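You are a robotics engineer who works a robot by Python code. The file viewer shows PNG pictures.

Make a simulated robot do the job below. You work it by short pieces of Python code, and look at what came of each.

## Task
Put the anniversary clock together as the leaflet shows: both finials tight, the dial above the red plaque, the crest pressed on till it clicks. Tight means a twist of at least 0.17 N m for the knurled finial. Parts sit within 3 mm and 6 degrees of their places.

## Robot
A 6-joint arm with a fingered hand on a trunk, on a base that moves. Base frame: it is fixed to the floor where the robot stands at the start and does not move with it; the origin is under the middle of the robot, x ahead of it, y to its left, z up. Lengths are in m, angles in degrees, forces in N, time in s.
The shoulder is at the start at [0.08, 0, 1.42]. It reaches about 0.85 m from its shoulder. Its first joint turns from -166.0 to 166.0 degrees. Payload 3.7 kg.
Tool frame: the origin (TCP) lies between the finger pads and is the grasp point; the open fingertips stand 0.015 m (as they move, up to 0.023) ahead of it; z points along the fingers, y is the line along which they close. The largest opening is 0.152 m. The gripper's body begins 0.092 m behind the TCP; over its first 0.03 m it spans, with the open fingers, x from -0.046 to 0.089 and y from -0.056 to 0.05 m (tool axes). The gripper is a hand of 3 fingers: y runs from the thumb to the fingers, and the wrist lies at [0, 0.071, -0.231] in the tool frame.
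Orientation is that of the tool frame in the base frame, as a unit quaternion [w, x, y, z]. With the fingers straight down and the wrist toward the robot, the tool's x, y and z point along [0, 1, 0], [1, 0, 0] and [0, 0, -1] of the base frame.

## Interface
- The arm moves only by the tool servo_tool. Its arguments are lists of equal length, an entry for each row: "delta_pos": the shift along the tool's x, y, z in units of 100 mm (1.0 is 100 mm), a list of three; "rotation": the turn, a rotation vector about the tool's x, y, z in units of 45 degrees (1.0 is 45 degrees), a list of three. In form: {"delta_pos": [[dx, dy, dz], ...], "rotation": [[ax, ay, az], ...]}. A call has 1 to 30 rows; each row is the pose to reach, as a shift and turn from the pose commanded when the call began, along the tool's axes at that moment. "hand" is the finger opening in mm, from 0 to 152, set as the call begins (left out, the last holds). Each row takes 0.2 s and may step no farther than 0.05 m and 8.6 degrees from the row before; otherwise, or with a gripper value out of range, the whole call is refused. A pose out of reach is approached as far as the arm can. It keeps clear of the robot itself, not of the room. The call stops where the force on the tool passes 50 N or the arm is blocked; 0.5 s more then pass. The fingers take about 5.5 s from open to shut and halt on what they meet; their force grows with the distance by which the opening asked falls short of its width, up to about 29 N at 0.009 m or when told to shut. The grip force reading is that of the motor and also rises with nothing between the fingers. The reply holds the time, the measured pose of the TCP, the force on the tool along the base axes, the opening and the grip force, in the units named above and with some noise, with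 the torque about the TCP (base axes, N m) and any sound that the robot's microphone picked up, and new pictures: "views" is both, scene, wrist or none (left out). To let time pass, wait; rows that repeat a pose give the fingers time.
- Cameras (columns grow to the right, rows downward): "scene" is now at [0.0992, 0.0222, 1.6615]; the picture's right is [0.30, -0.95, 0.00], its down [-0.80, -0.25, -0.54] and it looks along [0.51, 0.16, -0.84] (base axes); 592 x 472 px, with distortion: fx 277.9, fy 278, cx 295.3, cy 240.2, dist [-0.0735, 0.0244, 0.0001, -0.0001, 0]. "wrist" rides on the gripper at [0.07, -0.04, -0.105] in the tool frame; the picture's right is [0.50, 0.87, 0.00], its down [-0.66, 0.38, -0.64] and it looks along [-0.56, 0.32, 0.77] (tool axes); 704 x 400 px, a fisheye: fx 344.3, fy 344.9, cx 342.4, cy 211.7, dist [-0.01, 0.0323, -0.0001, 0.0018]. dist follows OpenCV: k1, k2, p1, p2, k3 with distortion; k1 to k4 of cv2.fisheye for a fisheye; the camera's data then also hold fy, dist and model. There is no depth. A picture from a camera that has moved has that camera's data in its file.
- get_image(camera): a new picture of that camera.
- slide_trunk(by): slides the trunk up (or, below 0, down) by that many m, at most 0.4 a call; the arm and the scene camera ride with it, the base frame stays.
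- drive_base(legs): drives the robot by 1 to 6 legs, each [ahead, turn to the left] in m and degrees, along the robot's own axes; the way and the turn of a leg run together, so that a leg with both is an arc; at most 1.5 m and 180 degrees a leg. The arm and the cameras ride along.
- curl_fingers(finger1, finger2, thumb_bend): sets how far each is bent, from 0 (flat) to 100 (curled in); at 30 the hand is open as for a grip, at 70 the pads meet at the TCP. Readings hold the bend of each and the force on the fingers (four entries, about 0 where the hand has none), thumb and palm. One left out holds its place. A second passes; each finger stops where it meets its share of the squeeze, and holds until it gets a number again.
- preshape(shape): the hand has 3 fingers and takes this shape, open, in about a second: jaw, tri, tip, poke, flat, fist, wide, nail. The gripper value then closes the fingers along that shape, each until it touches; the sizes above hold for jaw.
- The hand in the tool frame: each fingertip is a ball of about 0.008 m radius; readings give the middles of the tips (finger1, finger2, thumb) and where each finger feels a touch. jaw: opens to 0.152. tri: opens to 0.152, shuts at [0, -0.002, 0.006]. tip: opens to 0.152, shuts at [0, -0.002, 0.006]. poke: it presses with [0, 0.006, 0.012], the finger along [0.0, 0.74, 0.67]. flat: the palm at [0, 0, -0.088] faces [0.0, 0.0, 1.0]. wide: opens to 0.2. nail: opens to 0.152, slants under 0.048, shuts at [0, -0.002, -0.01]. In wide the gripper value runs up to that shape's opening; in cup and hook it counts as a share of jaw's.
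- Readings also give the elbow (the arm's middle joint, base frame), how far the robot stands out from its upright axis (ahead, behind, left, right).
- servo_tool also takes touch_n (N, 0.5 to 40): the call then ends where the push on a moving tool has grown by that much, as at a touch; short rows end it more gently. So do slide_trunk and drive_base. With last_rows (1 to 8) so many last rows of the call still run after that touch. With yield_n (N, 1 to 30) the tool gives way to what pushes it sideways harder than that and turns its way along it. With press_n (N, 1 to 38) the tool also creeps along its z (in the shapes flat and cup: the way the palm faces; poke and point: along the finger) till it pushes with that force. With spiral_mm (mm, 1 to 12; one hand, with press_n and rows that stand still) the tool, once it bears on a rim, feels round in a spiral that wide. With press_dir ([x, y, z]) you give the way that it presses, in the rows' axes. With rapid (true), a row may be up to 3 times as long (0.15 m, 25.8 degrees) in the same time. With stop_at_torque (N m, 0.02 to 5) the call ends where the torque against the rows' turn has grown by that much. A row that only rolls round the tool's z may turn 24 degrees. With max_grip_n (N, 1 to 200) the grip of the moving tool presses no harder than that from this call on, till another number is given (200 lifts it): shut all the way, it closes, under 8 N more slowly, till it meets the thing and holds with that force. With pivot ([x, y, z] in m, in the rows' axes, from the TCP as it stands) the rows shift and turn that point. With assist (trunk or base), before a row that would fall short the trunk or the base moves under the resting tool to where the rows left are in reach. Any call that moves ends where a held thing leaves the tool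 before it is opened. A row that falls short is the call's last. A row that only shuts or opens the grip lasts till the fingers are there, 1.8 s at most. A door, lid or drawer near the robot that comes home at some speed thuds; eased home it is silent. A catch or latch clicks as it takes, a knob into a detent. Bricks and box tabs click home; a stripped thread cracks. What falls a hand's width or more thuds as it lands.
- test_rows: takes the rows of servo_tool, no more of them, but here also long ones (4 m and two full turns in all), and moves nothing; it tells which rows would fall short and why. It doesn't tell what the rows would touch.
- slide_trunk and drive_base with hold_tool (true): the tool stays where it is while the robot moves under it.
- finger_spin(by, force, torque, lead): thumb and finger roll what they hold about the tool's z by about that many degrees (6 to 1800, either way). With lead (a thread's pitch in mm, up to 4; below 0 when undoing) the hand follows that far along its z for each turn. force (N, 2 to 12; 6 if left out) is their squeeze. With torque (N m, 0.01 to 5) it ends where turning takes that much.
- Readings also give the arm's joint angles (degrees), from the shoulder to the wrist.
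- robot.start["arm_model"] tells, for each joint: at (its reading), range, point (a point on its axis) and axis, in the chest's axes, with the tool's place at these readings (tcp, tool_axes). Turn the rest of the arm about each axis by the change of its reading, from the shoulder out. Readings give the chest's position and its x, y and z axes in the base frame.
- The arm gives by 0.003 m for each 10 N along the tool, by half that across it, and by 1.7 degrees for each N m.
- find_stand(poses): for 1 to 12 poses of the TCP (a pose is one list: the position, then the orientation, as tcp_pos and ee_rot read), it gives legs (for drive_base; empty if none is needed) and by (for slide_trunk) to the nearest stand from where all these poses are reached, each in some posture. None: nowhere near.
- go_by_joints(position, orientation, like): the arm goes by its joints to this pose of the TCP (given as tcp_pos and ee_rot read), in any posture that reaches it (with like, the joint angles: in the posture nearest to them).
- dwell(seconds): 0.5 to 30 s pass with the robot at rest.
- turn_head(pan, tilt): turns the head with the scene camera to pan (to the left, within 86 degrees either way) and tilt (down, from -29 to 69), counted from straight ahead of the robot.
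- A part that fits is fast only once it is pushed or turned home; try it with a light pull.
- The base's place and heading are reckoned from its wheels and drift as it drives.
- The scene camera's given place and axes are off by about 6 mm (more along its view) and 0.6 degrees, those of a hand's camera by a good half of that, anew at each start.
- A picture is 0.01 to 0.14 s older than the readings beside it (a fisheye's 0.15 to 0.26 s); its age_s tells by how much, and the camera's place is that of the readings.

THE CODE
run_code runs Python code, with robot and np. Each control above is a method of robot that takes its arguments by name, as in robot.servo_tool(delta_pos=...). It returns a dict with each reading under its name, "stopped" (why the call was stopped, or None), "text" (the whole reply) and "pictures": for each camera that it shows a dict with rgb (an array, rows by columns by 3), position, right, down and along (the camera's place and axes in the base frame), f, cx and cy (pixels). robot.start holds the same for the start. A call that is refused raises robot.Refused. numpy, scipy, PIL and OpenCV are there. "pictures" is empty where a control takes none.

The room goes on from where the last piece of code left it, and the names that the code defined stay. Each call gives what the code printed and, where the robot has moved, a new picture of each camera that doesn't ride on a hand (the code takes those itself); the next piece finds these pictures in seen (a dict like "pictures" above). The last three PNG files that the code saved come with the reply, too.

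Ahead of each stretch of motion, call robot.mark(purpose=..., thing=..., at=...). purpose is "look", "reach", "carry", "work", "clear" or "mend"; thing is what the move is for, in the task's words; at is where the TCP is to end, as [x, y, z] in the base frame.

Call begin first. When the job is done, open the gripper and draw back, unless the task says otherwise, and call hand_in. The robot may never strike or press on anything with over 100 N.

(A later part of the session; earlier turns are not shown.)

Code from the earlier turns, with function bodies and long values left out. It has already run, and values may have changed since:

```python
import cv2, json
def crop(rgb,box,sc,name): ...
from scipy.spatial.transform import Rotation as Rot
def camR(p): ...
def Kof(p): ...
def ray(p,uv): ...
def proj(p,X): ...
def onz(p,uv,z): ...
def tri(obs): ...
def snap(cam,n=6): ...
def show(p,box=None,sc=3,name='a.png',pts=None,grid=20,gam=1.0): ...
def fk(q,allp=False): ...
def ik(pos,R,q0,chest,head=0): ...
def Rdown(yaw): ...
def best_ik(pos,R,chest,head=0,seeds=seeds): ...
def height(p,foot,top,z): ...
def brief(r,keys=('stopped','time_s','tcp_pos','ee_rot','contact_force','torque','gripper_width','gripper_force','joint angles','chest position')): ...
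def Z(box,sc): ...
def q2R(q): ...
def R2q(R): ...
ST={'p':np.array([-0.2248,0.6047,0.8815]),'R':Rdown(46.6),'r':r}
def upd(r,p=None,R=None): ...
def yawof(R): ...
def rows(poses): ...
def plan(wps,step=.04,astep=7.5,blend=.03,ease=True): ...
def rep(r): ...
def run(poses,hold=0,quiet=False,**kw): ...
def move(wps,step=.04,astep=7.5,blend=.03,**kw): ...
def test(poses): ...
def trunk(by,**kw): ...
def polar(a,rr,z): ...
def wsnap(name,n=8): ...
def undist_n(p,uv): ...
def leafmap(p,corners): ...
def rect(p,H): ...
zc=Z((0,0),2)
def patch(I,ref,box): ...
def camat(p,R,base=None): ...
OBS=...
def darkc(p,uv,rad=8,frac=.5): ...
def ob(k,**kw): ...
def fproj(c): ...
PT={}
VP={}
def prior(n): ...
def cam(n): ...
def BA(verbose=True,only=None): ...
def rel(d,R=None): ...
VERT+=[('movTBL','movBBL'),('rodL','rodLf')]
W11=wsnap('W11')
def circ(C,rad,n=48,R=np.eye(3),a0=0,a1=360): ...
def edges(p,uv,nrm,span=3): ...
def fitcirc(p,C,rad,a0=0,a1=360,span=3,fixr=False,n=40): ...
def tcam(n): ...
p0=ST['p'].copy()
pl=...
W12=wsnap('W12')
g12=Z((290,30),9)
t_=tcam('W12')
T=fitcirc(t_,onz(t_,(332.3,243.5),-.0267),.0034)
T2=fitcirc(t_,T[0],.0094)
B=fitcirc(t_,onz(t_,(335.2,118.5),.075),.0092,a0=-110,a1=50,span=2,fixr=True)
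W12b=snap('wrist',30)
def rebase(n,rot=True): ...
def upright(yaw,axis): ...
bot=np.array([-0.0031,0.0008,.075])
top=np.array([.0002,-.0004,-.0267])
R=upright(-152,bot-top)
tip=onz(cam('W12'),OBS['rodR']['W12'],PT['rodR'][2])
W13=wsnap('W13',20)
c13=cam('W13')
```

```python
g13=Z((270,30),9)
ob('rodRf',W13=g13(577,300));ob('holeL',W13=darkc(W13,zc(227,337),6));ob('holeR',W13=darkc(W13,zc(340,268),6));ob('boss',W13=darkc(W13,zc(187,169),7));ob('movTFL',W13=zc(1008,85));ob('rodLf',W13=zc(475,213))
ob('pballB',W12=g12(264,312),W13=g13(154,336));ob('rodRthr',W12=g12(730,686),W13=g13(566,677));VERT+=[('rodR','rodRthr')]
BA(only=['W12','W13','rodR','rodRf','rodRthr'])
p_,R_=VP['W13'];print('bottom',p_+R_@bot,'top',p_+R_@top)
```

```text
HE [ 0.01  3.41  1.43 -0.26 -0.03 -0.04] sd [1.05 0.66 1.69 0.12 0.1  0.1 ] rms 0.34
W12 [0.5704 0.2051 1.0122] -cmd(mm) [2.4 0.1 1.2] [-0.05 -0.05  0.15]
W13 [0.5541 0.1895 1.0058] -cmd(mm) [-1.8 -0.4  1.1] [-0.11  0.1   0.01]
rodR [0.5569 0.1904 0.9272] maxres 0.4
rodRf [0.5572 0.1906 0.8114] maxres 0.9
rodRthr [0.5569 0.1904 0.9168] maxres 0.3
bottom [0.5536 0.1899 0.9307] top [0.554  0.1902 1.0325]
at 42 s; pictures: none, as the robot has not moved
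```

```python
rebase('W13')
r=run([rel([0.0030,0.0003,-0.001])])
W14=wsnap('W14',20)
show(W14,(270,30,390,150),9,'a.png',gam=.8)
def track(k,n0,n1,half=9,search=7,uv0=None):
    # match the patch of point k in view n0 (taken as lying level) in view n1
    c0,c1=cam(n0),cam(n1);uv0=OBS[k][n0] if uv0 is None else uv0
    X=onz(c0,uv0,PT[k][2]);u1=proj(c1,X);s_=4
    g=np.stack(np.meshgrid(np.arange(-half,half+.01,1/s_),np.arange(-half,half+.01,1/s_)),-1)
    src=proj(c0,onz(c1,(g+u1).reshape(-1,2),X[2])).reshape(g.shape).astype(np.float32)
    T=cv2.remap(c0['rgb'],src[...,0],src[...,1],cv2.INTER_CUBIC)
    h=half+search;G=(np.stack(np.meshgrid(np.arange(-h,h+.01,1/s_),np.arange(-h,h+.01,1/s_)),-1)+u1).astype(np.float32)
    I=cv2.remap(c1['rgb'],G[...,0],G[...,1],cv2.INTER_CUBIC)
    m=cv2.matchTemplate(I,T,cv2.TM_CCOEFF_NORMED);_,mx,_,loc=cv2.minMaxLoc(m)
    return tuple(u1+np.array(loc)/s_-search),mx
def autotrack(n0,n1,th=.85):
    got=[]
    for k in OBS:
        if n0 in OBS[k] and k in PT and n1 not in OBS[k] and k not in GONE:
            uv,m=track(k,n0,n1)
            if m>th and 5<uv[0]<698 and 5<uv[1]<395: OBS[k][n1]=uv;got.append((k,round(m,2)))
    print(got)
GONE={'pilR','pilRfoot'}
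autotrack('W13','W14')
BA(only=['W13','W14','rodR'])
p_,R_=VP['W14'];print('bottom',p_+R_@bot,'top',p_+R_@top)
```

```text
t=43.2 stop=None p=[0.5576, 0.1917, 1.0034] cmd=[0.5571 0.1898 1.0048] yaw=-152.0 z=[ 0.025  -0.0244 -0.9994] F=[0.9, -0.1, -0.6] T=[0.0, 0.03, 0.03] w=0.0107 g=12.5 ff=[11.0, 10.7, 0.0, 0.1, 11.4, 0.0] q=[72.2, 5.2, 0.0, 135.7, 32.5, -109.4, 145.6] chest=1.3905
   > touch: [[0.006, 0.0021, 0.0059], [-0.0087, 0.0022, 0.006], [0.0009, -0.0078, 0.0059]]
   > joints allow a turn about the tool's z of: [30.0, -10.0]
W14 tcp by cam [0.5575 0.1907 1.0042] yaw -152.16 [ 0.0226 -0.0242 -0.9995]
[('holeL', 0.99), ('holeR', 1.0), ('movTFL', 0.96), ('rodLf', 0.95), ('boss', 0.99), ('pballB', 0.88)]
HE [ 0.03  3.37  1.34 -0.25 -0.02 -0.03] sd [1.04 0.65 1.67 0.11 0.1  0.1 ] rms 0.34
W13 [0.5541 0.1895 1.0058] -cmd(mm) [-1.8 -0.4  1.2] [-0.09  0.1   0.01]
W14 [0.5573 0.1902 1.0042] -cmd(mm) [ 0.2  0.4 -0.6] [-0.11  0.03 -0.04]
rodR [0.5569 0.1904 0.9272] maxres 0.4
bottom [0.5569 0.1906 0.9291] top [0.5571 0.1909 1.0309]
at 43 s; pictures: scene, a.png
```

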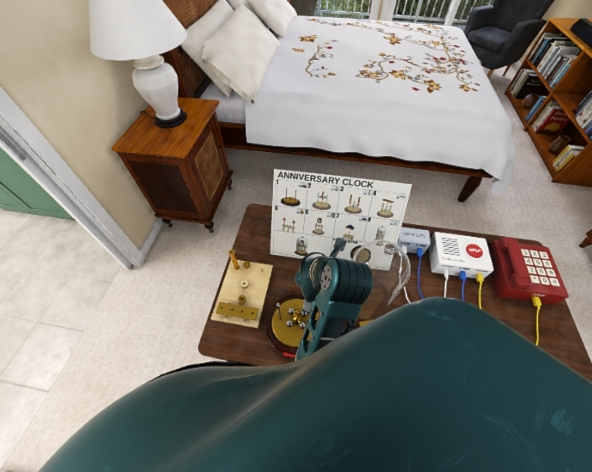

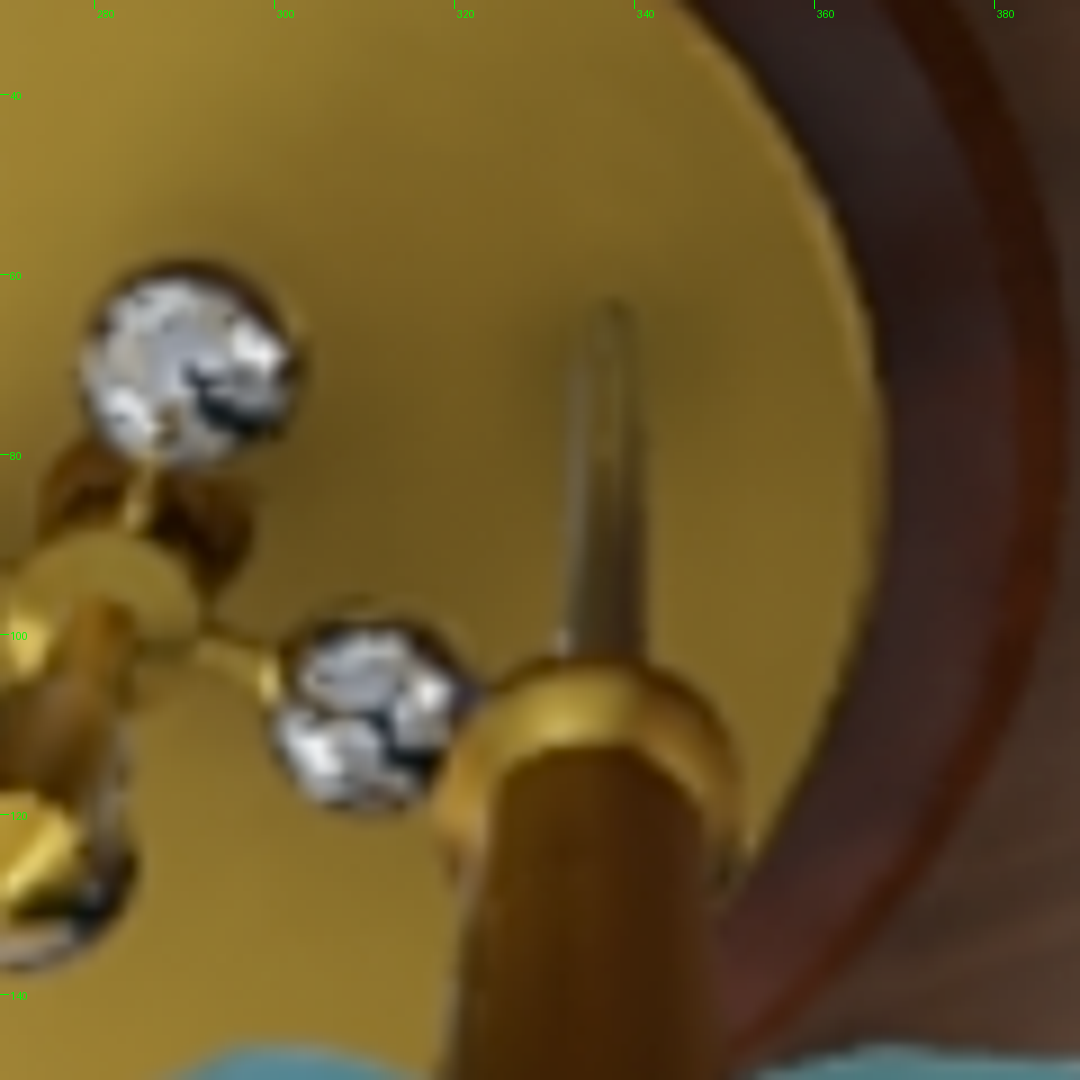

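```python
rebase('W14');p0=ST['p'].copy();Rk=ST['R'].copy()
zs=list(np.arange(.0015,.0091,.0015))+[.012]+list(np.arange(.017,.113,.005))+[.115,.117,.119,.121]
r=run([(p0+[-.0003,-.0004,-z],Rk) for z in zs],touch_n=4)
W15=wsnap('W15',10)
show(W15,None,2,'w.png',grid=50)
```

```text
Traceback (most recent call last):
  File "code37", line 4, in <module>
    r=run([(p0+[-.0003,-.0004,-z],Rk) for z in zs],touch_n=4)
  File "code10", line 37, in run
    r=robot.servo_tool(**rows(poses),**kw)
Refused: delta_pos must be a list of 1 to 30 entries
at 43 s; pictures: none, as the robot has not moved
```

```python
zs=[.0015,.003,.005,.008,.012]+list(np.arange(.017,.113,.005))+[.115,.117,.119,.121]
r=run([(p0+[-.0003,-.0004,-z],Rk) for z in zs],touch_n=4)
W15=wsnap('W15',10)
show(W15,None,2,'w.png',grid=50)
```

```text
t=49.7 stop=stopped in row 29: the force on the tool changed by as much as was asked; the commanded pose now lies on the row's line, as far along as the tool got p=[0.5589, 0.1906, 0.886] cmd=[0.5589 0.1906 0.886 ] yaw=-152.0 z=[ 0.025  -0.0244 -0.9994] F=[1.6, -0.6, -0.8] T=[-0.02, 0.03, 0.0] w=0.0106 g=12.6 ff=[10.8, 9.7, 0.1, 0.0, 11.8, 0.1] q=[72.4, -5.2, 0.0, 118.2, 30.7, -85.6, 130.8] chest=1.3905
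   > touch: [[0.0061, 0.0022, 0.0057], [-0.0084, 0.0037, 0.007], [0.0014, -0.0074, 0.006]]
   > joints allow a turn about the tool's z of: [30.0, -40.0]
   > stopped in row 29: the force on the tool changed by as much as was asked; the commanded pose now lies on the row's line, as far along as the tool got
W15 tcp by cam [0.5584 0.1892 0.8867] yaw -152.04 [ 0.0226 -0.0257 -0.9994]
at 50 s; pictures: scene, w.png
```

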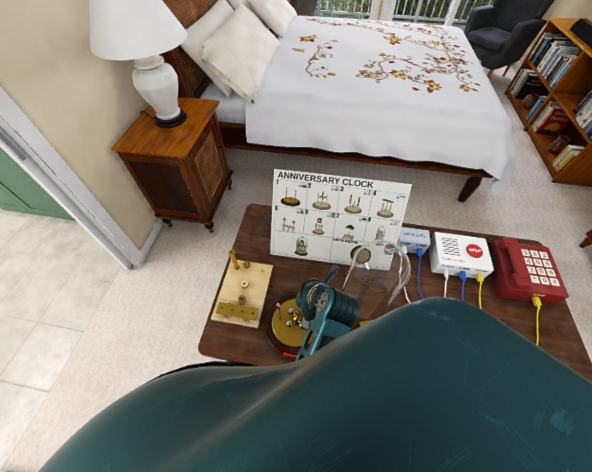

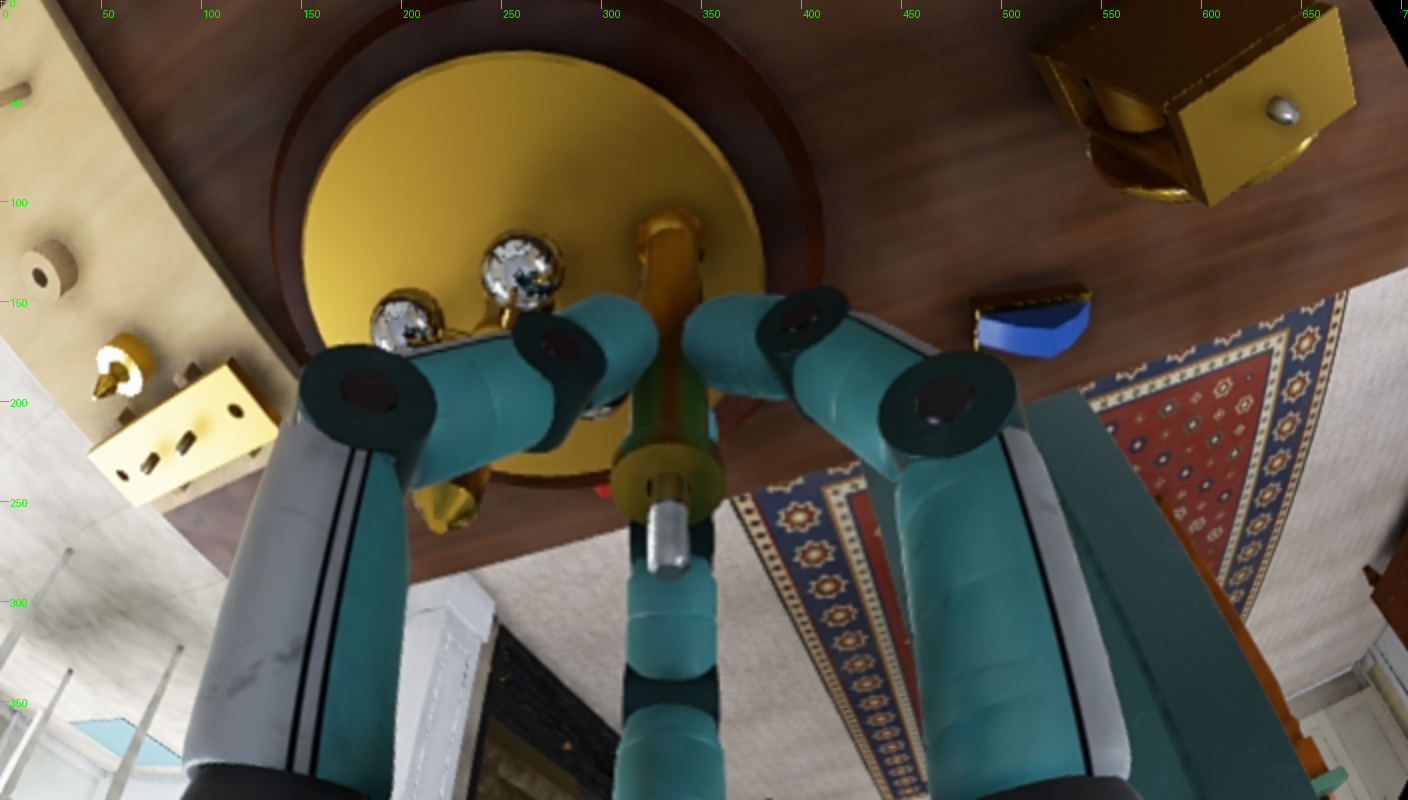

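```python
ST['p']=W15['tp'].copy();ST['R']=Rk
robot.mark(purpose='clear',thing='first pillar',at=[0.558,0.19,0.955])
r=run([rel([0,0,0])],hand=34)
r=move([rel([-.001,0,.068])],step=.028)
W16=wsnap('W16')
robot.mark(purpose='reach',thing='second pillar',at=[0.763,0.4426,0.862])
GC=np.array([-0.0008,0.0002,0])
R=Rdown(-128);g=np.r_[PT['pilL'][:2],0.862]-R@GC
r=move([([0.62,0.27,0.968],Rdown(-144)),(g+[0,0,.088],R),(g+[0,0,.05],R)],step=.04,blend=.025)
W17=wsnap('W17')
show(W16,None,2,'w.png',grid=50)
show(W17,None,2,'a.png',grid=50)
```

```text
t=51.1 stop=None p=[0.5564, 0.1924, 0.8871] cmd=[0.5584 0.1892 0.8867] yaw=-152.0 z=[ 0.025  -0.0244 -0.9994] F=[-0.6, 0.2, -0.6] T=[-0.03, 0.0, -0.01] w=0.0345 g=0.1 ff=[0.1, 0.0, 0.0, 0.1, 0.1, 0.1] q=[72.3, -5.5, 0.0, 118.3, 30.6, -85.5, 130.9] chest=1.3905
   > mean force: [0.61, -0.43, 0.04]
   > joints allow a turn about the tool's z of: [30.0, -40.0]
t=52.3 stop=None p=[0.5561, 0.1926, 0.9548] cmd=[0.5574 0.1892 0.9547] yaw=-152.0 z=[ 0.025  -0.0244 -0.9994] F=[0.3, -0.1, -0.9] T=[-0.03, 0.03, -0.02] w=0.0345 g=0.1 ff=[0.0, 0.1, 0.0, 0.0, 0.0, 0.0] q=[72.2, -0.8, 0.0, 129.6, 30.9, -99.1, 139.1] chest=1.3905
   > joints allow a turn about the tool's z of: [30.0, -30.0]
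W16 tcp by cam [0.556  0.1917 0.9547] yaw -152.06 [ 0.0242 -0.0244 -0.9994]
t=54.9 stop=None p=[0.7628, 0.445, 0.9123] cmd=[0.7638 0.4422 0.912 ] yaw=-127.9 z=[-0.0025 -0.0012 -1.    ] F=[-0.4, 0.5, 0.6] T=[-0.01, -0.03, -0.02] w=0.0345 g=0.1 ff=[0.1, 0.0, 0.0, 0.1, 0.1, 0.0] q=[32.8, 32.4, 0.0, 69.9, 25.0, -71.0, 140.2] chest=1.3905
   > joints allow a turn about the tool's z of: [20.0, -70.0]
W17 tcp by cam [0.7616 0.4444 0.9107] yaw -128.00 [-0.0013  0.0015 -1.    ]
at 55 s; pictures: scene, w.png, a.png
```

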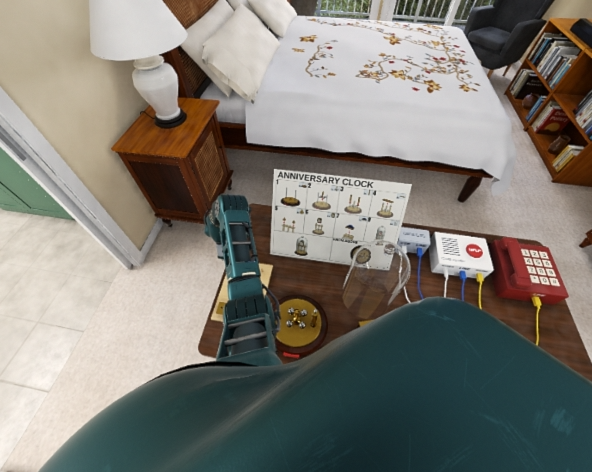

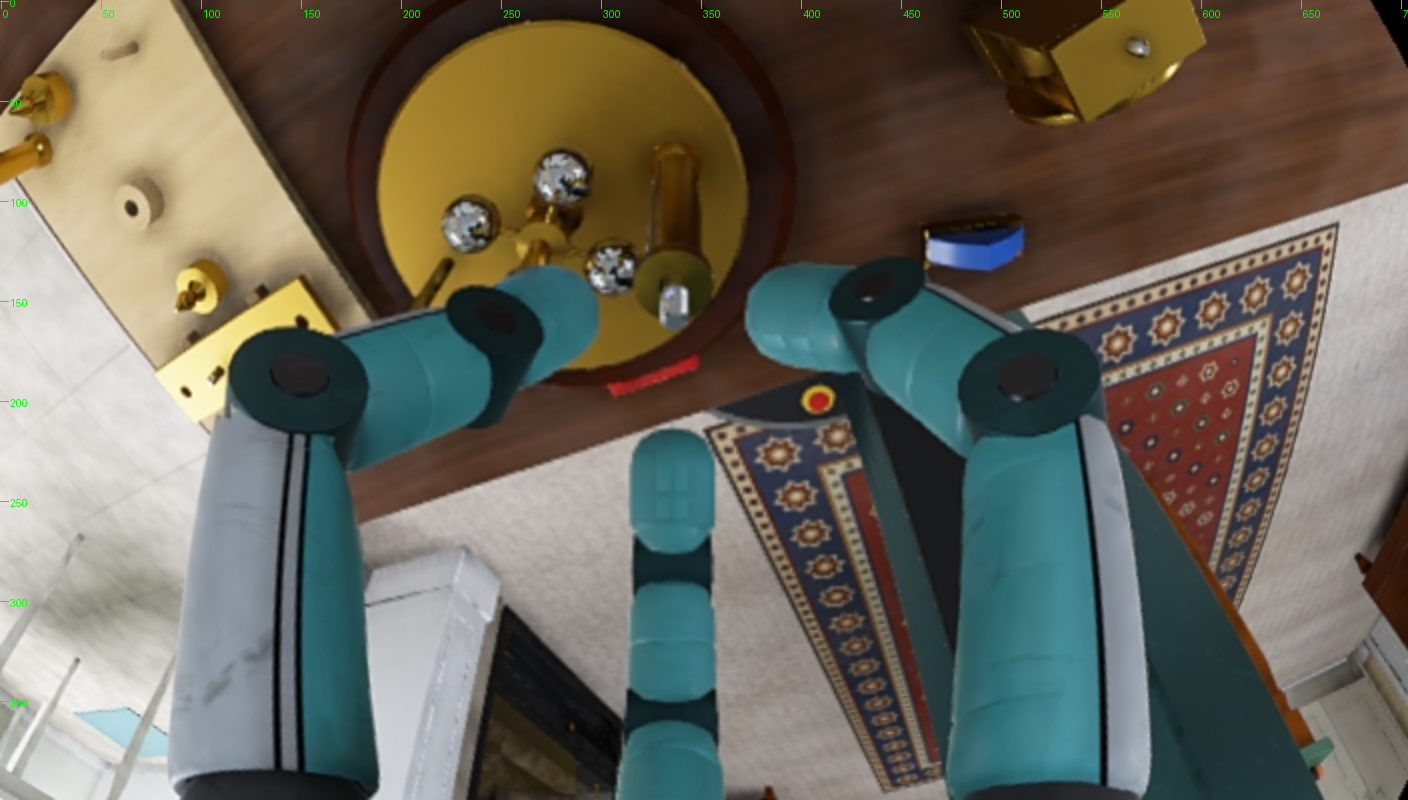

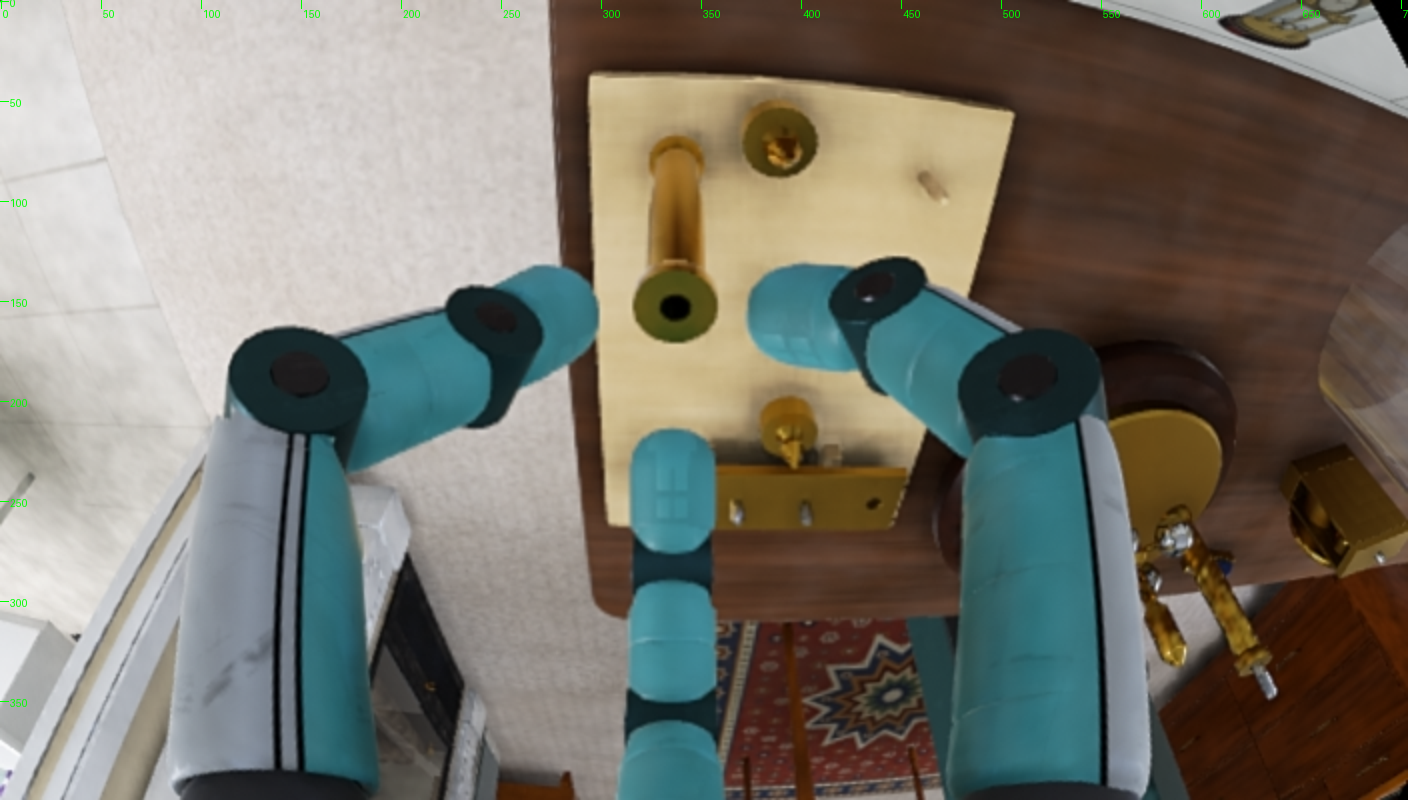

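```python
W17['loaded']=True;W16['loaded']=True;W15['loaded']=True
ob('pilL',W17=darkc(W17,zc(675,307),13));ob('holeR',W17=darkc(W17,zc(873,503),7));ob('tray3',W17=zc(1015,114));ob('tray4',W17=zc(589,77));ob('tray1',W17=zc(607,525));ob('movTFL',W17=zc(1340,579))
BA(only=['W17','pilL'])
rebase('W17')
g=np.r_[PT['pilL'][:2],0.861]-R@GC
r=move([(g+[0,0,.04],R),(g,R)],step=.018,blend=.005)
r=run([rel([0,0,0])],hold=2,hand=0,max_grip_n=12)
W18=wsnap('W18')
show(W18,None,2,'w.png',grid=50)
t_=tcam('W18');zt=(W18['tp'][2]+ST['p'][2])/2
T=fitcirc(t_,onz(t_,darkc(W18,(333,245),20),zt-.888),.0034);print(T[:3])
B=fitcirc(t_,np.r_[T[0][:2],zt-.7863],.0092,a0=-110,a1=50,fixr=True);print(B[:3])
p0=ST['p'].copy()
pl=plan([(p0+[0,0,.06],R),([0.67,0.35,1.008],Rdown(-130)),([0.579,0.306,1.010],Rdown(-131))],step=.032,blend=.022)
test(pl+[(np.array([.575,.289,1.008]),Rdown(-131))])
```

```text
HE [ 0.18  3.15  1.37 -0.33  0.03  0.02] sd [1.05 0.65 1.68 0.11 0.09 0.1 ] rms 0.33
W17 [0.7612 0.444  0.9138] -cmd(mm) [-2.6  1.7  1.8] [-0.23  0.36  0.05]
pilL [0.7631 0.4429 0.8875] maxres 0.4
t=56.1 stop=None p=[0.7655, 0.4433, 0.8576] cmd=[0.7639 0.4426 0.861 ] yaw=-127.9 z=[ 0.0044  0.0006 -1.    ] F=[-0.1, 0.2, -0.2] T=[0.01, -0.01, 0.04] w=0.0345 g=0.1 ff=[0.0, 0.0, 0.1, 0.1, 0.0, 0.0] q=[33.1, 32.7, 0.0, 57.7, 27.6, -59.9, 133.8] chest=1.3905
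   > joints allow a turn about the tool's z of: [20.0, -40.0]
t=58.3 stop=None p=[0.7655, 0.4434, 0.8576] cmd=[0.7639 0.4426 0.861 ] yaw=-127.9 z=[ 0.0063 -0.0001 -1.    ] F=[-0.1, 0.5, 0.4] T=[0.04, -0.02, 0.01] w=0.0099 g=8.3 ff=[5.1, 8.0, 0.0, 0.1, 8.2, 0.0] q=[33.1, 32.6, 0.0, 57.8, 27.6, -59.9, 133.8] chest=1.3905
   > mean force: [0.25, 0.22, -0.04]
   > touch: [[0.004, 0.0049, 0.005], [-0.0095, 0.0044, 0.0061], [-0.0002, -0.0054, 0.006]]
   > joints allow a turn about the tool's z of: [20.0, -40.0]
W18 tcp by cam [0.7636 0.4426 0.8575] yaw -127.87 [ 0.0052  0.     -1.    ]
(array([ 0.0022, -0.0053, -0.0288]), np.float64(0.0026231064585664383), np.float64(0.15990004775786748))
(array([ 0.0008, -0.0051,  0.0729]), 0.0092, np.float64(0.17930042023088857))
every row is in reach
fingertips at the last pose, as now bent (base frame): [[0.579, 0.279, 0.998], [0.561, 0.292, 0.997], [0.583, 0.298, 0.998]]
at 58 s; pictures: scene, w.png
```

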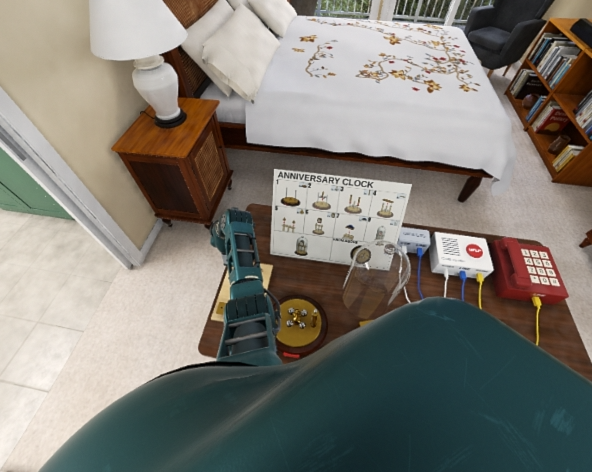

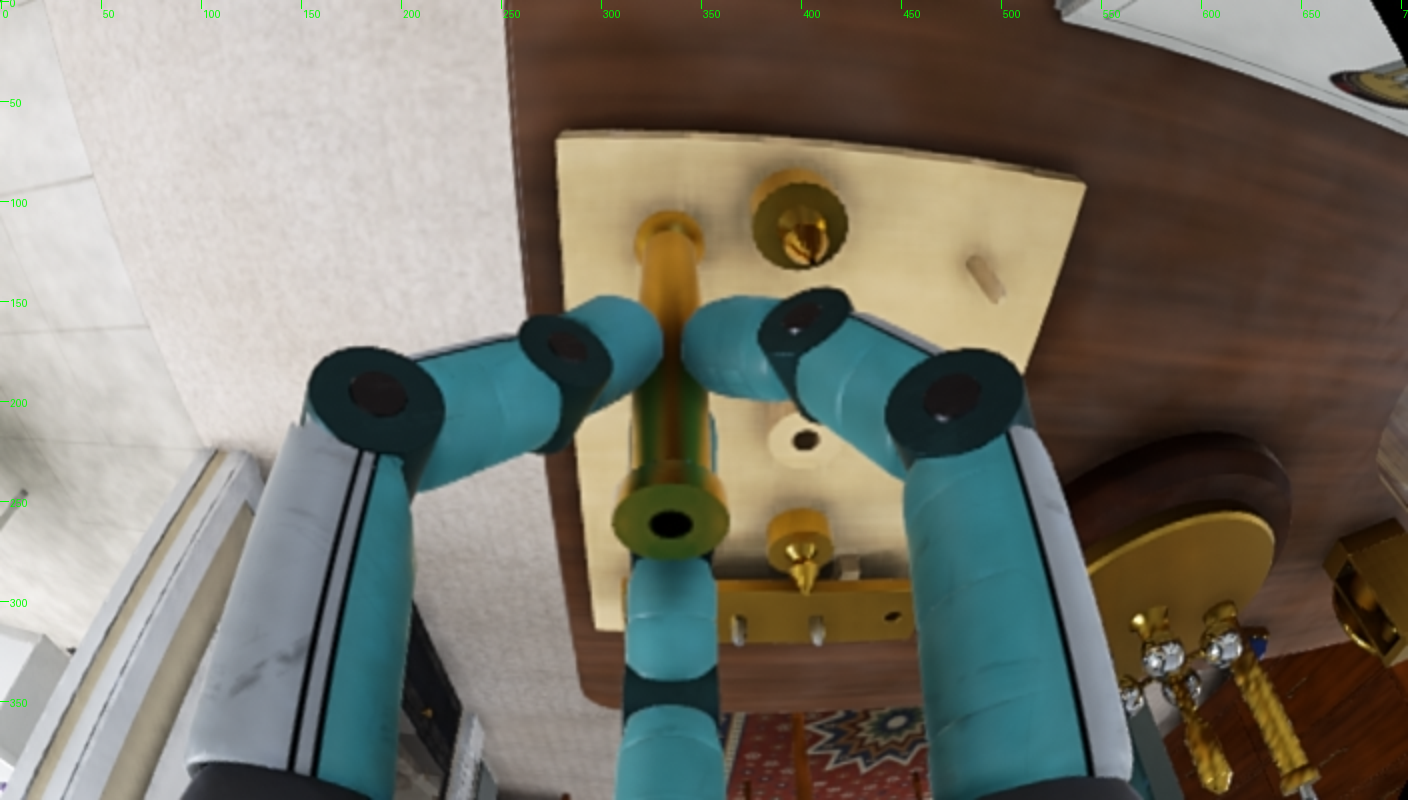

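```python
W18['loaded']=True
ob('boss',W18=darkc(W18,zc(805,440),10));ob('holeR',W18=darkc(W18,zc(892,616),7));ob('tray3',W18=zc(1087,185));ob('tray4',W18=zc(555,140));ob('tray1',W18=zc(595,630));ob('movTFL',W18=zc(1387,668))
BA(only=['W17','W18','pilL','tray3'])
GONE|={'pilL'}
t_=tcam('W18');zt=VP['W18'][0][2]
zb=zt-PT['tray3'][2];ztop=zb-.1015
T=fitcirc(t_,onz(t_,darkc(W18,zc(671,524),16),ztop),.0034);print(T[:3]);print(fitcirc(t_,T[0],.0094)[:3])
B=fitcirc(t_,np.r_[T[0][:2],zb],.0092,a0=-110,a1=50,fixr=True);print(B[:3])
robot.mark(purpose='carry',thing='second pillar onto the left rod',at=[0.575,0.289,0.885])
rebase('W18',rot=False);p0=ST['p'].copy()
pl=plan([(p0+[0,0,.06],R),([0.67,0.35,1.008],Rdown(-130)),([0.579,0.306,1.011],Rdown(-131))],step=.03,blend=.022)
r=run(pl)
W19=wsnap('W19',20);W19['loaded']=True
show(W19,None,2,'w.png',grid=50)
show(W19,(290,30,410,150),9,'a.png',gam=.8,pts=proj(cam('W19'),np.array([PT['rodL'],PT['rodLf']])))
```

```text
HE [-0.11  3.25  1.62 -0.3   0.04 -0.07] sd [1.04 0.64 1.68 0.1  0.09 0.09] rms 0.33
W17 [0.7611 0.4442 0.9142] -cmd(mm) [-2.7  1.9  2.2] [-0.23  0.37  0.05]
W18 [0.7641 0.4416 0.8561] -cmd(mm) [ 0.2 -1.  -4.9] [ 0.06 -0.09 -0.04]
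pilL [0.7627 0.4432 0.8875] maxres 0.3
tray3 [0.7709 0.3209 0.7864] maxres 0.5
(array([-0.0018,  0.0017, -0.0318]), np.float64(0.0033552684985443436), np.float64(0.051047347412072445))
(array([-0.0017,  0.0017, -0.0318]), np.float64(0.009250784574015769), np.float64(0.1173139657150721))
(array([-0.0027, -0.0004,  0.0697]), 0.0092, np.float64(0.06898655802330643))
t=61.3 stop=None p=[0.5767, 0.3098, 1.0112] cmd=[0.579 0.306 1.011] yaw=-131.0 z=[ 0.0044  0.0005 -1.    ] F=[0.1, -0.5, -1.2] T=[-0.01, 0.02, -0.02] w=0.0095 g=11.7 ff=[7.9, 12.3, 0.1, 0.0, 10.6, 0.0] q=[51.1, 8.4, 0.0, 133.5, 33.7, -111.2, 147.6] chest=1.3898
   > touch: [[0.0047, 0.0046, 0.0052], [-0.0092, 0.0039, 0.0064], [-0.0018, -0.006, 0.0064]]
   > joints allow a turn about the tool's z of: [30.0, -10.0]
W19 tcp by cam [0.5772 0.3079 1.0111] yaw -130.95 [ 0.0058  0.0011 -1.    ]
at 61 s; pictures: scene, w.png, a.png
```

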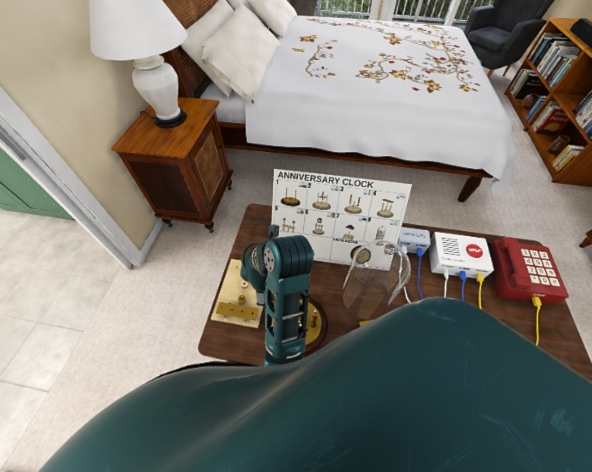

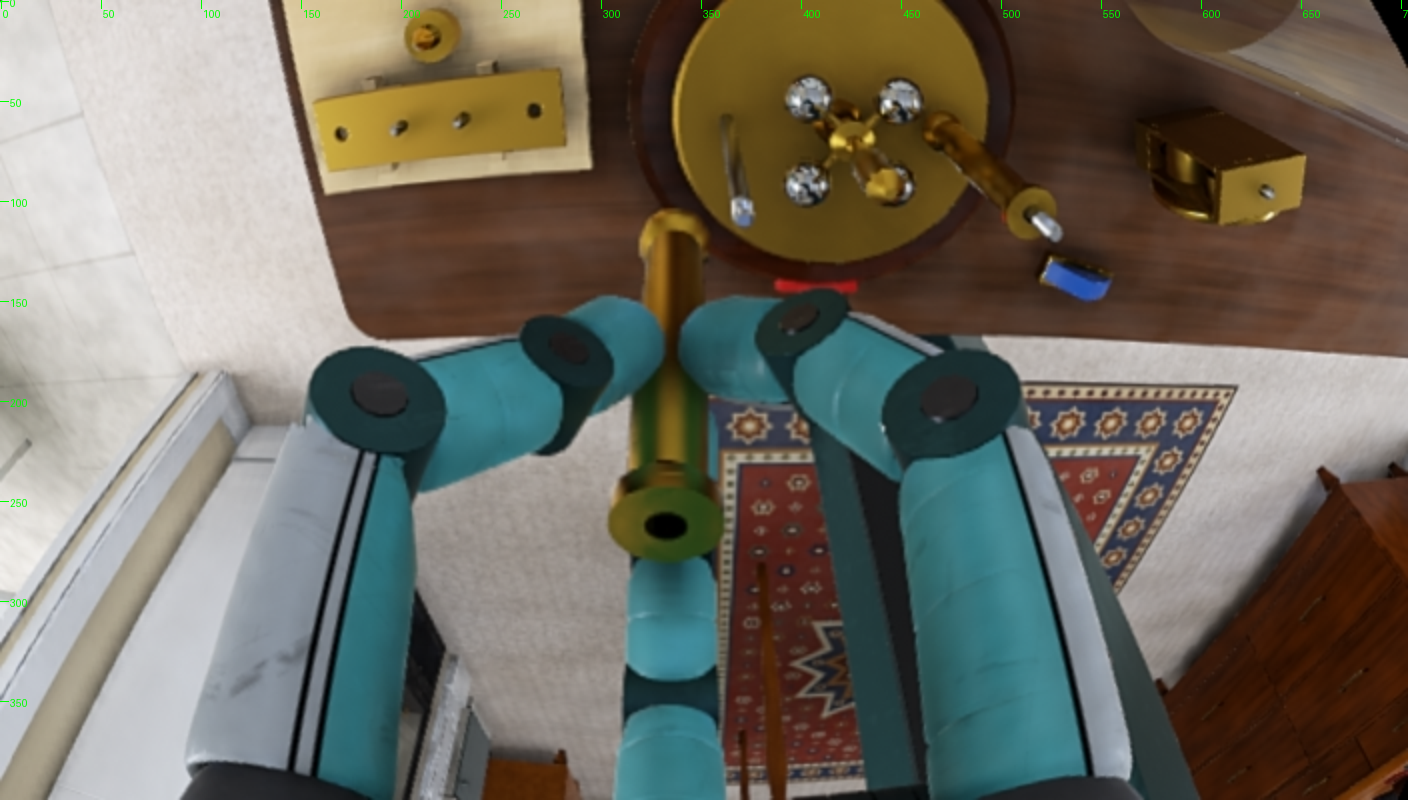

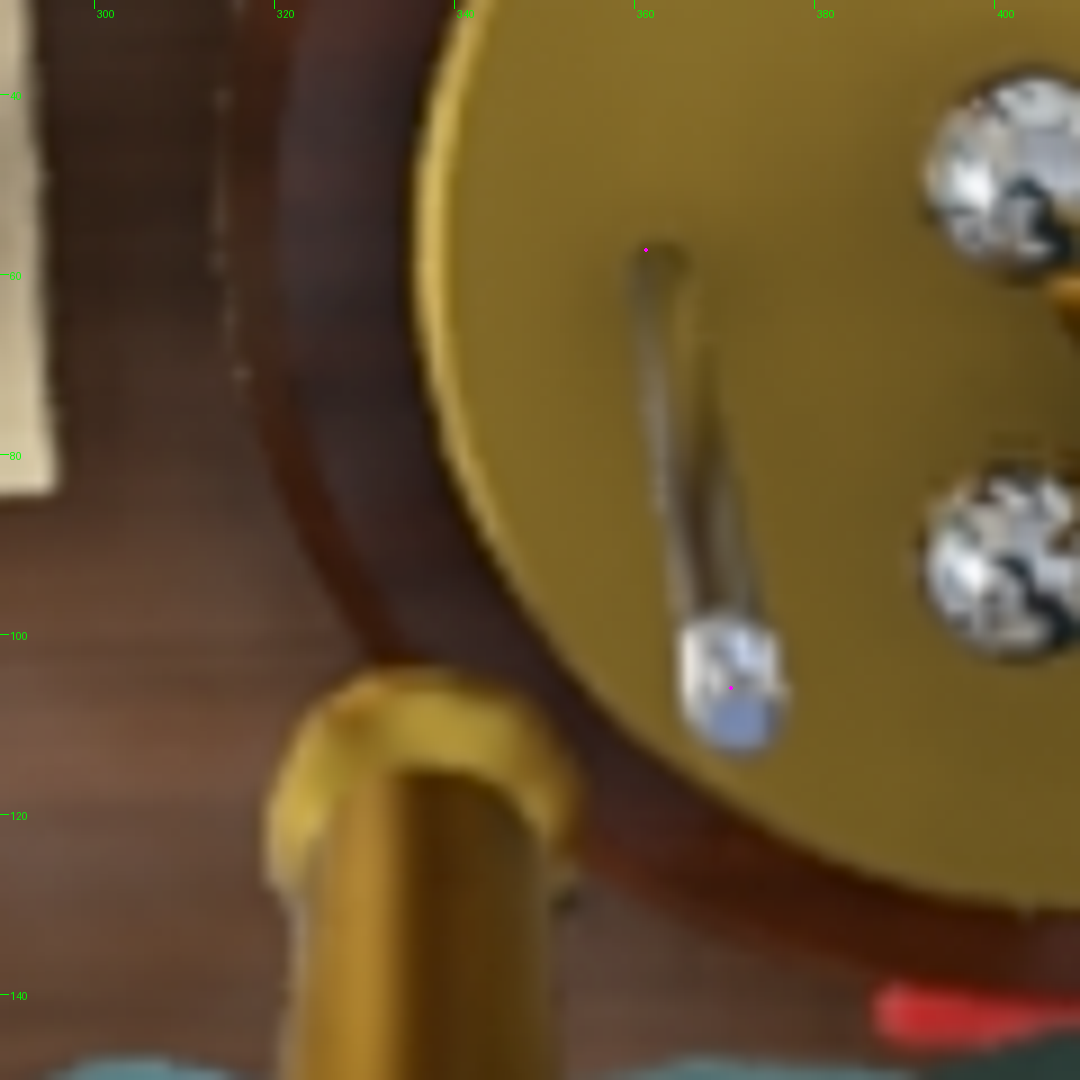

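```python
ob('rodL',W19=g12(739,722));ob('rodLf',W19=g12(662,270));ob('holeL',W19=darkc(W19,zc(341,133),7));ob('holeR',W19=darkc(W19,zc(534,110),7));ob('tray1',W19=zc(325,194));ob('tray2',W19=g12(57,494));ob('movTFL',W19=zc(1221,225));ob('movTBR',W19=zc(1306,155));ob('movTFR',W19=zc(1302,207));ob('rodR',W19=zc(1054,235))
BA(only=['W19','rodL','rodLf','rodR','holeL','holeR'])
t_=tcam('W19')
T=fitcirc(t_,onz(t_,darkc(W19,zc(666,526),16),ztop),.0034);print(T[:3])
B=fitcirc(t_,onz(t_,(336.3,119.5),zb),.0092,a0=-110,a1=50,span=2,fixr=True);print(B[:3])
bot,top=B[0],T[0]
rebase('W19')
R=upright(-131,bot-top)
tip=onz(cam('W19'),OBS['rodL']['W19'],PT['rodL'][2]);print(tip)
r=move([(tip+[0,0,.009]-R@bot,R),(tip+[0,0,.003]-R@bot,R)],step=.008,blend=.002,hold=1)
W20=wsnap('W20',20);W20['loaded']=True
autotrack('W19','W20')
BA(only=['W19','W20','rodL'])
p_,R_=VP['W20'];print('bottom',p_+R_@bot,'top',p_+R_@top)
show(W20,(270,30,390,150),9,'a.png',gam=.8,pts=np.r_[proj(cam('W20'),np.array([PT['rodL'],PT['rodLf']])),[proj(t_,bot)]])
```

```text
HE [ 0.33  3.12  1.14 -0.31  0.01 -0.08] sd [1.03 0.63 1.66 0.1  0.09 0.09] rms 0.33
W19 [0.5782 0.3078 1.0099] -cmd(mm) [-0.8  1.8 -1.1] [ 0.38 -0.11 -0.05]
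holeL [0.6119 0.4727 0.8032] maxres 1.2
rodR [0.5569 0.1903 0.9273] maxres 0.4
holeR [0.5947 0.3743 0.8031] maxres 0.3
rodL [0.5743 0.289  0.9272] maxres 0.6
rodLf [0.5743 0.289  0.8113] maxres 1.2
(array([-0.0026,  0.0013, -0.0318]), np.float64(0.0033585011113978166), np.float64(0.04654850036277486))
(array([-0.0014,  0.0003,  0.0697]), 0.0092, np.float64(0.27497545866961726))
[0.5741 0.2891 0.9272]
t=63.0 stop=None p=[0.5769, 0.2889, 1.0002] cmd=[0.5764 0.2884 0.9998] yaw=-131.0 z=[-0.018  -0.0082 -0.9998] F=[0.1, -0.2, -0.9] T=[0.0, 0.01, 0.02] w=0.0092 g=11.5 ff=[8.2, 12.7, 0.0, 0.0, 10.6, 0.0] q=[54.7, 8.2, 0.0, 131.1, 34.9, -111.7, 144.4] chest=1.3898
   > touch: [[0.0041, 0.0054, 0.0052], [-0.01, 0.0041, 0.0067], [-0.0006, -0.0056, 0.0066]]
   > joints allow a turn about the tool's z of: [30.0, -10.0]
W20 tcp by cam [0.5766 0.2871 1.0006] yaw -131.06 [-0.0208 -0.0077 -0.9998]
[('holeL', 0.99), ('rodR', 0.93), ('tray1', 0.99), ('holeR', 0.99), ('tray2', 0.99), ('movTFL', 0.96), ('movTBR', 0.99), ('movTFR', 0.98)]
HE [ 0.58  3.    0.83 -0.31  0.   -0.08] sd [1.   0.62 1.63 0.1  0.09 0.09] rms 0.33
W19 [0.5782 0.3078 1.01  ] -cmd(mm) [-0.8  1.8 -1. ] [ 0.37 -0.1  -0.05]
W20 [0.5767 0.2871 0.9994] -cmd(mm) [ 0.4 -1.2 -0.4] [ 0.09 -0.08  0.01]
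rodL [0.5745 0.2889 0.9275] maxres 0.6
bottom [0.5742 0.2874 0.9298] top [0.5745 0.2881 1.0313]
at 63 s; pictures: scene, a.png
```

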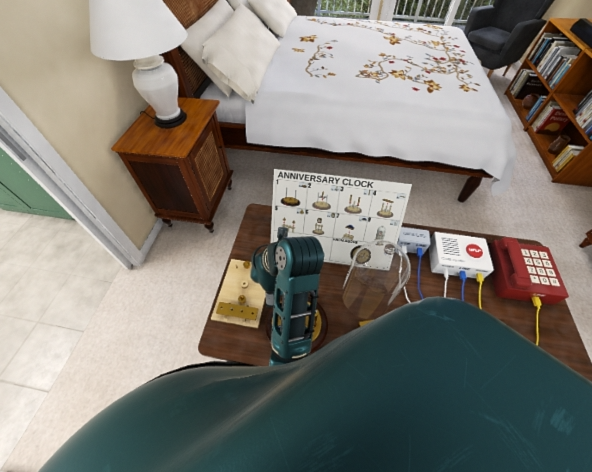

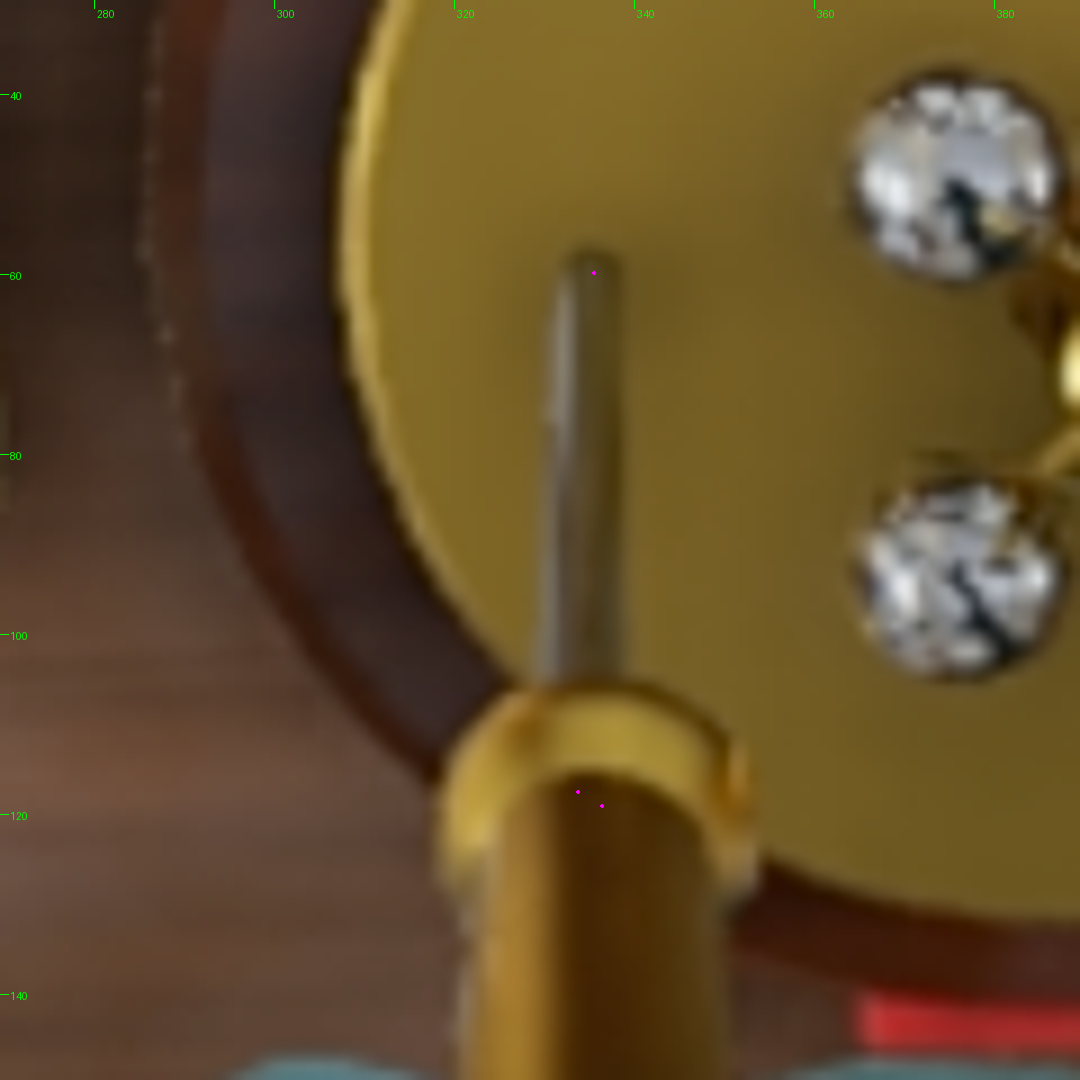

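```python
rebase('W20');p0=ST['p'].copy();Rk=ST['R'].copy()
zs=[.0003,.0015,.003,.005,.008,.012]+list(np.arange(.017,.113,.005))+[.115,.117,.119,.122]
r=run([(p0+[.0007,.001,-z],Rk) for z in zs],touch_n=4)
W21=wsnap('W21',10);W21['loaded']=True
show(W21,None,2,'w.png',grid=50)
```

```text
t=69.8 stop=stopped in row 30: the force on the tool changed by as much as was asked; the commanded pose now lies on the row's line, as far along as the tool got p=[0.5781, 0.2903, 0.8801] cmd=[0.5781 0.2903 0.8801] yaw=-131.0 z=[-0.018  -0.0082 -0.9998] F=[-0.2, 0.1, 0.2] T=[-0.01, -0.03, 0.0] w=0.0095 g=11.6 ff=[8.3, 14.1, 0.0, 0.0, 11.6, 0.1] q=[54.4, -1.6, 0.0, 113.6, 32.0, -88.6, 129.3] chest=1.3898
   > touch: [[0.0042, 0.0053, 0.0046], [-0.0099, 0.0038, 0.0058], [-0.0018, -0.0059, 0.0055]]
   > joints allow a turn about the tool's z of: [40.0, -40.0]
   > stopped in row 30: the force on the tool changed by as much as was asked; the commanded pose now lies on the row's line, as far along as the tool got
W21 tcp by cam [0.5782 0.2896 0.8824] yaw -130.97 [-0.0189 -0.008  -0.9998]
at 70 s; pictures: scene, w.png
```

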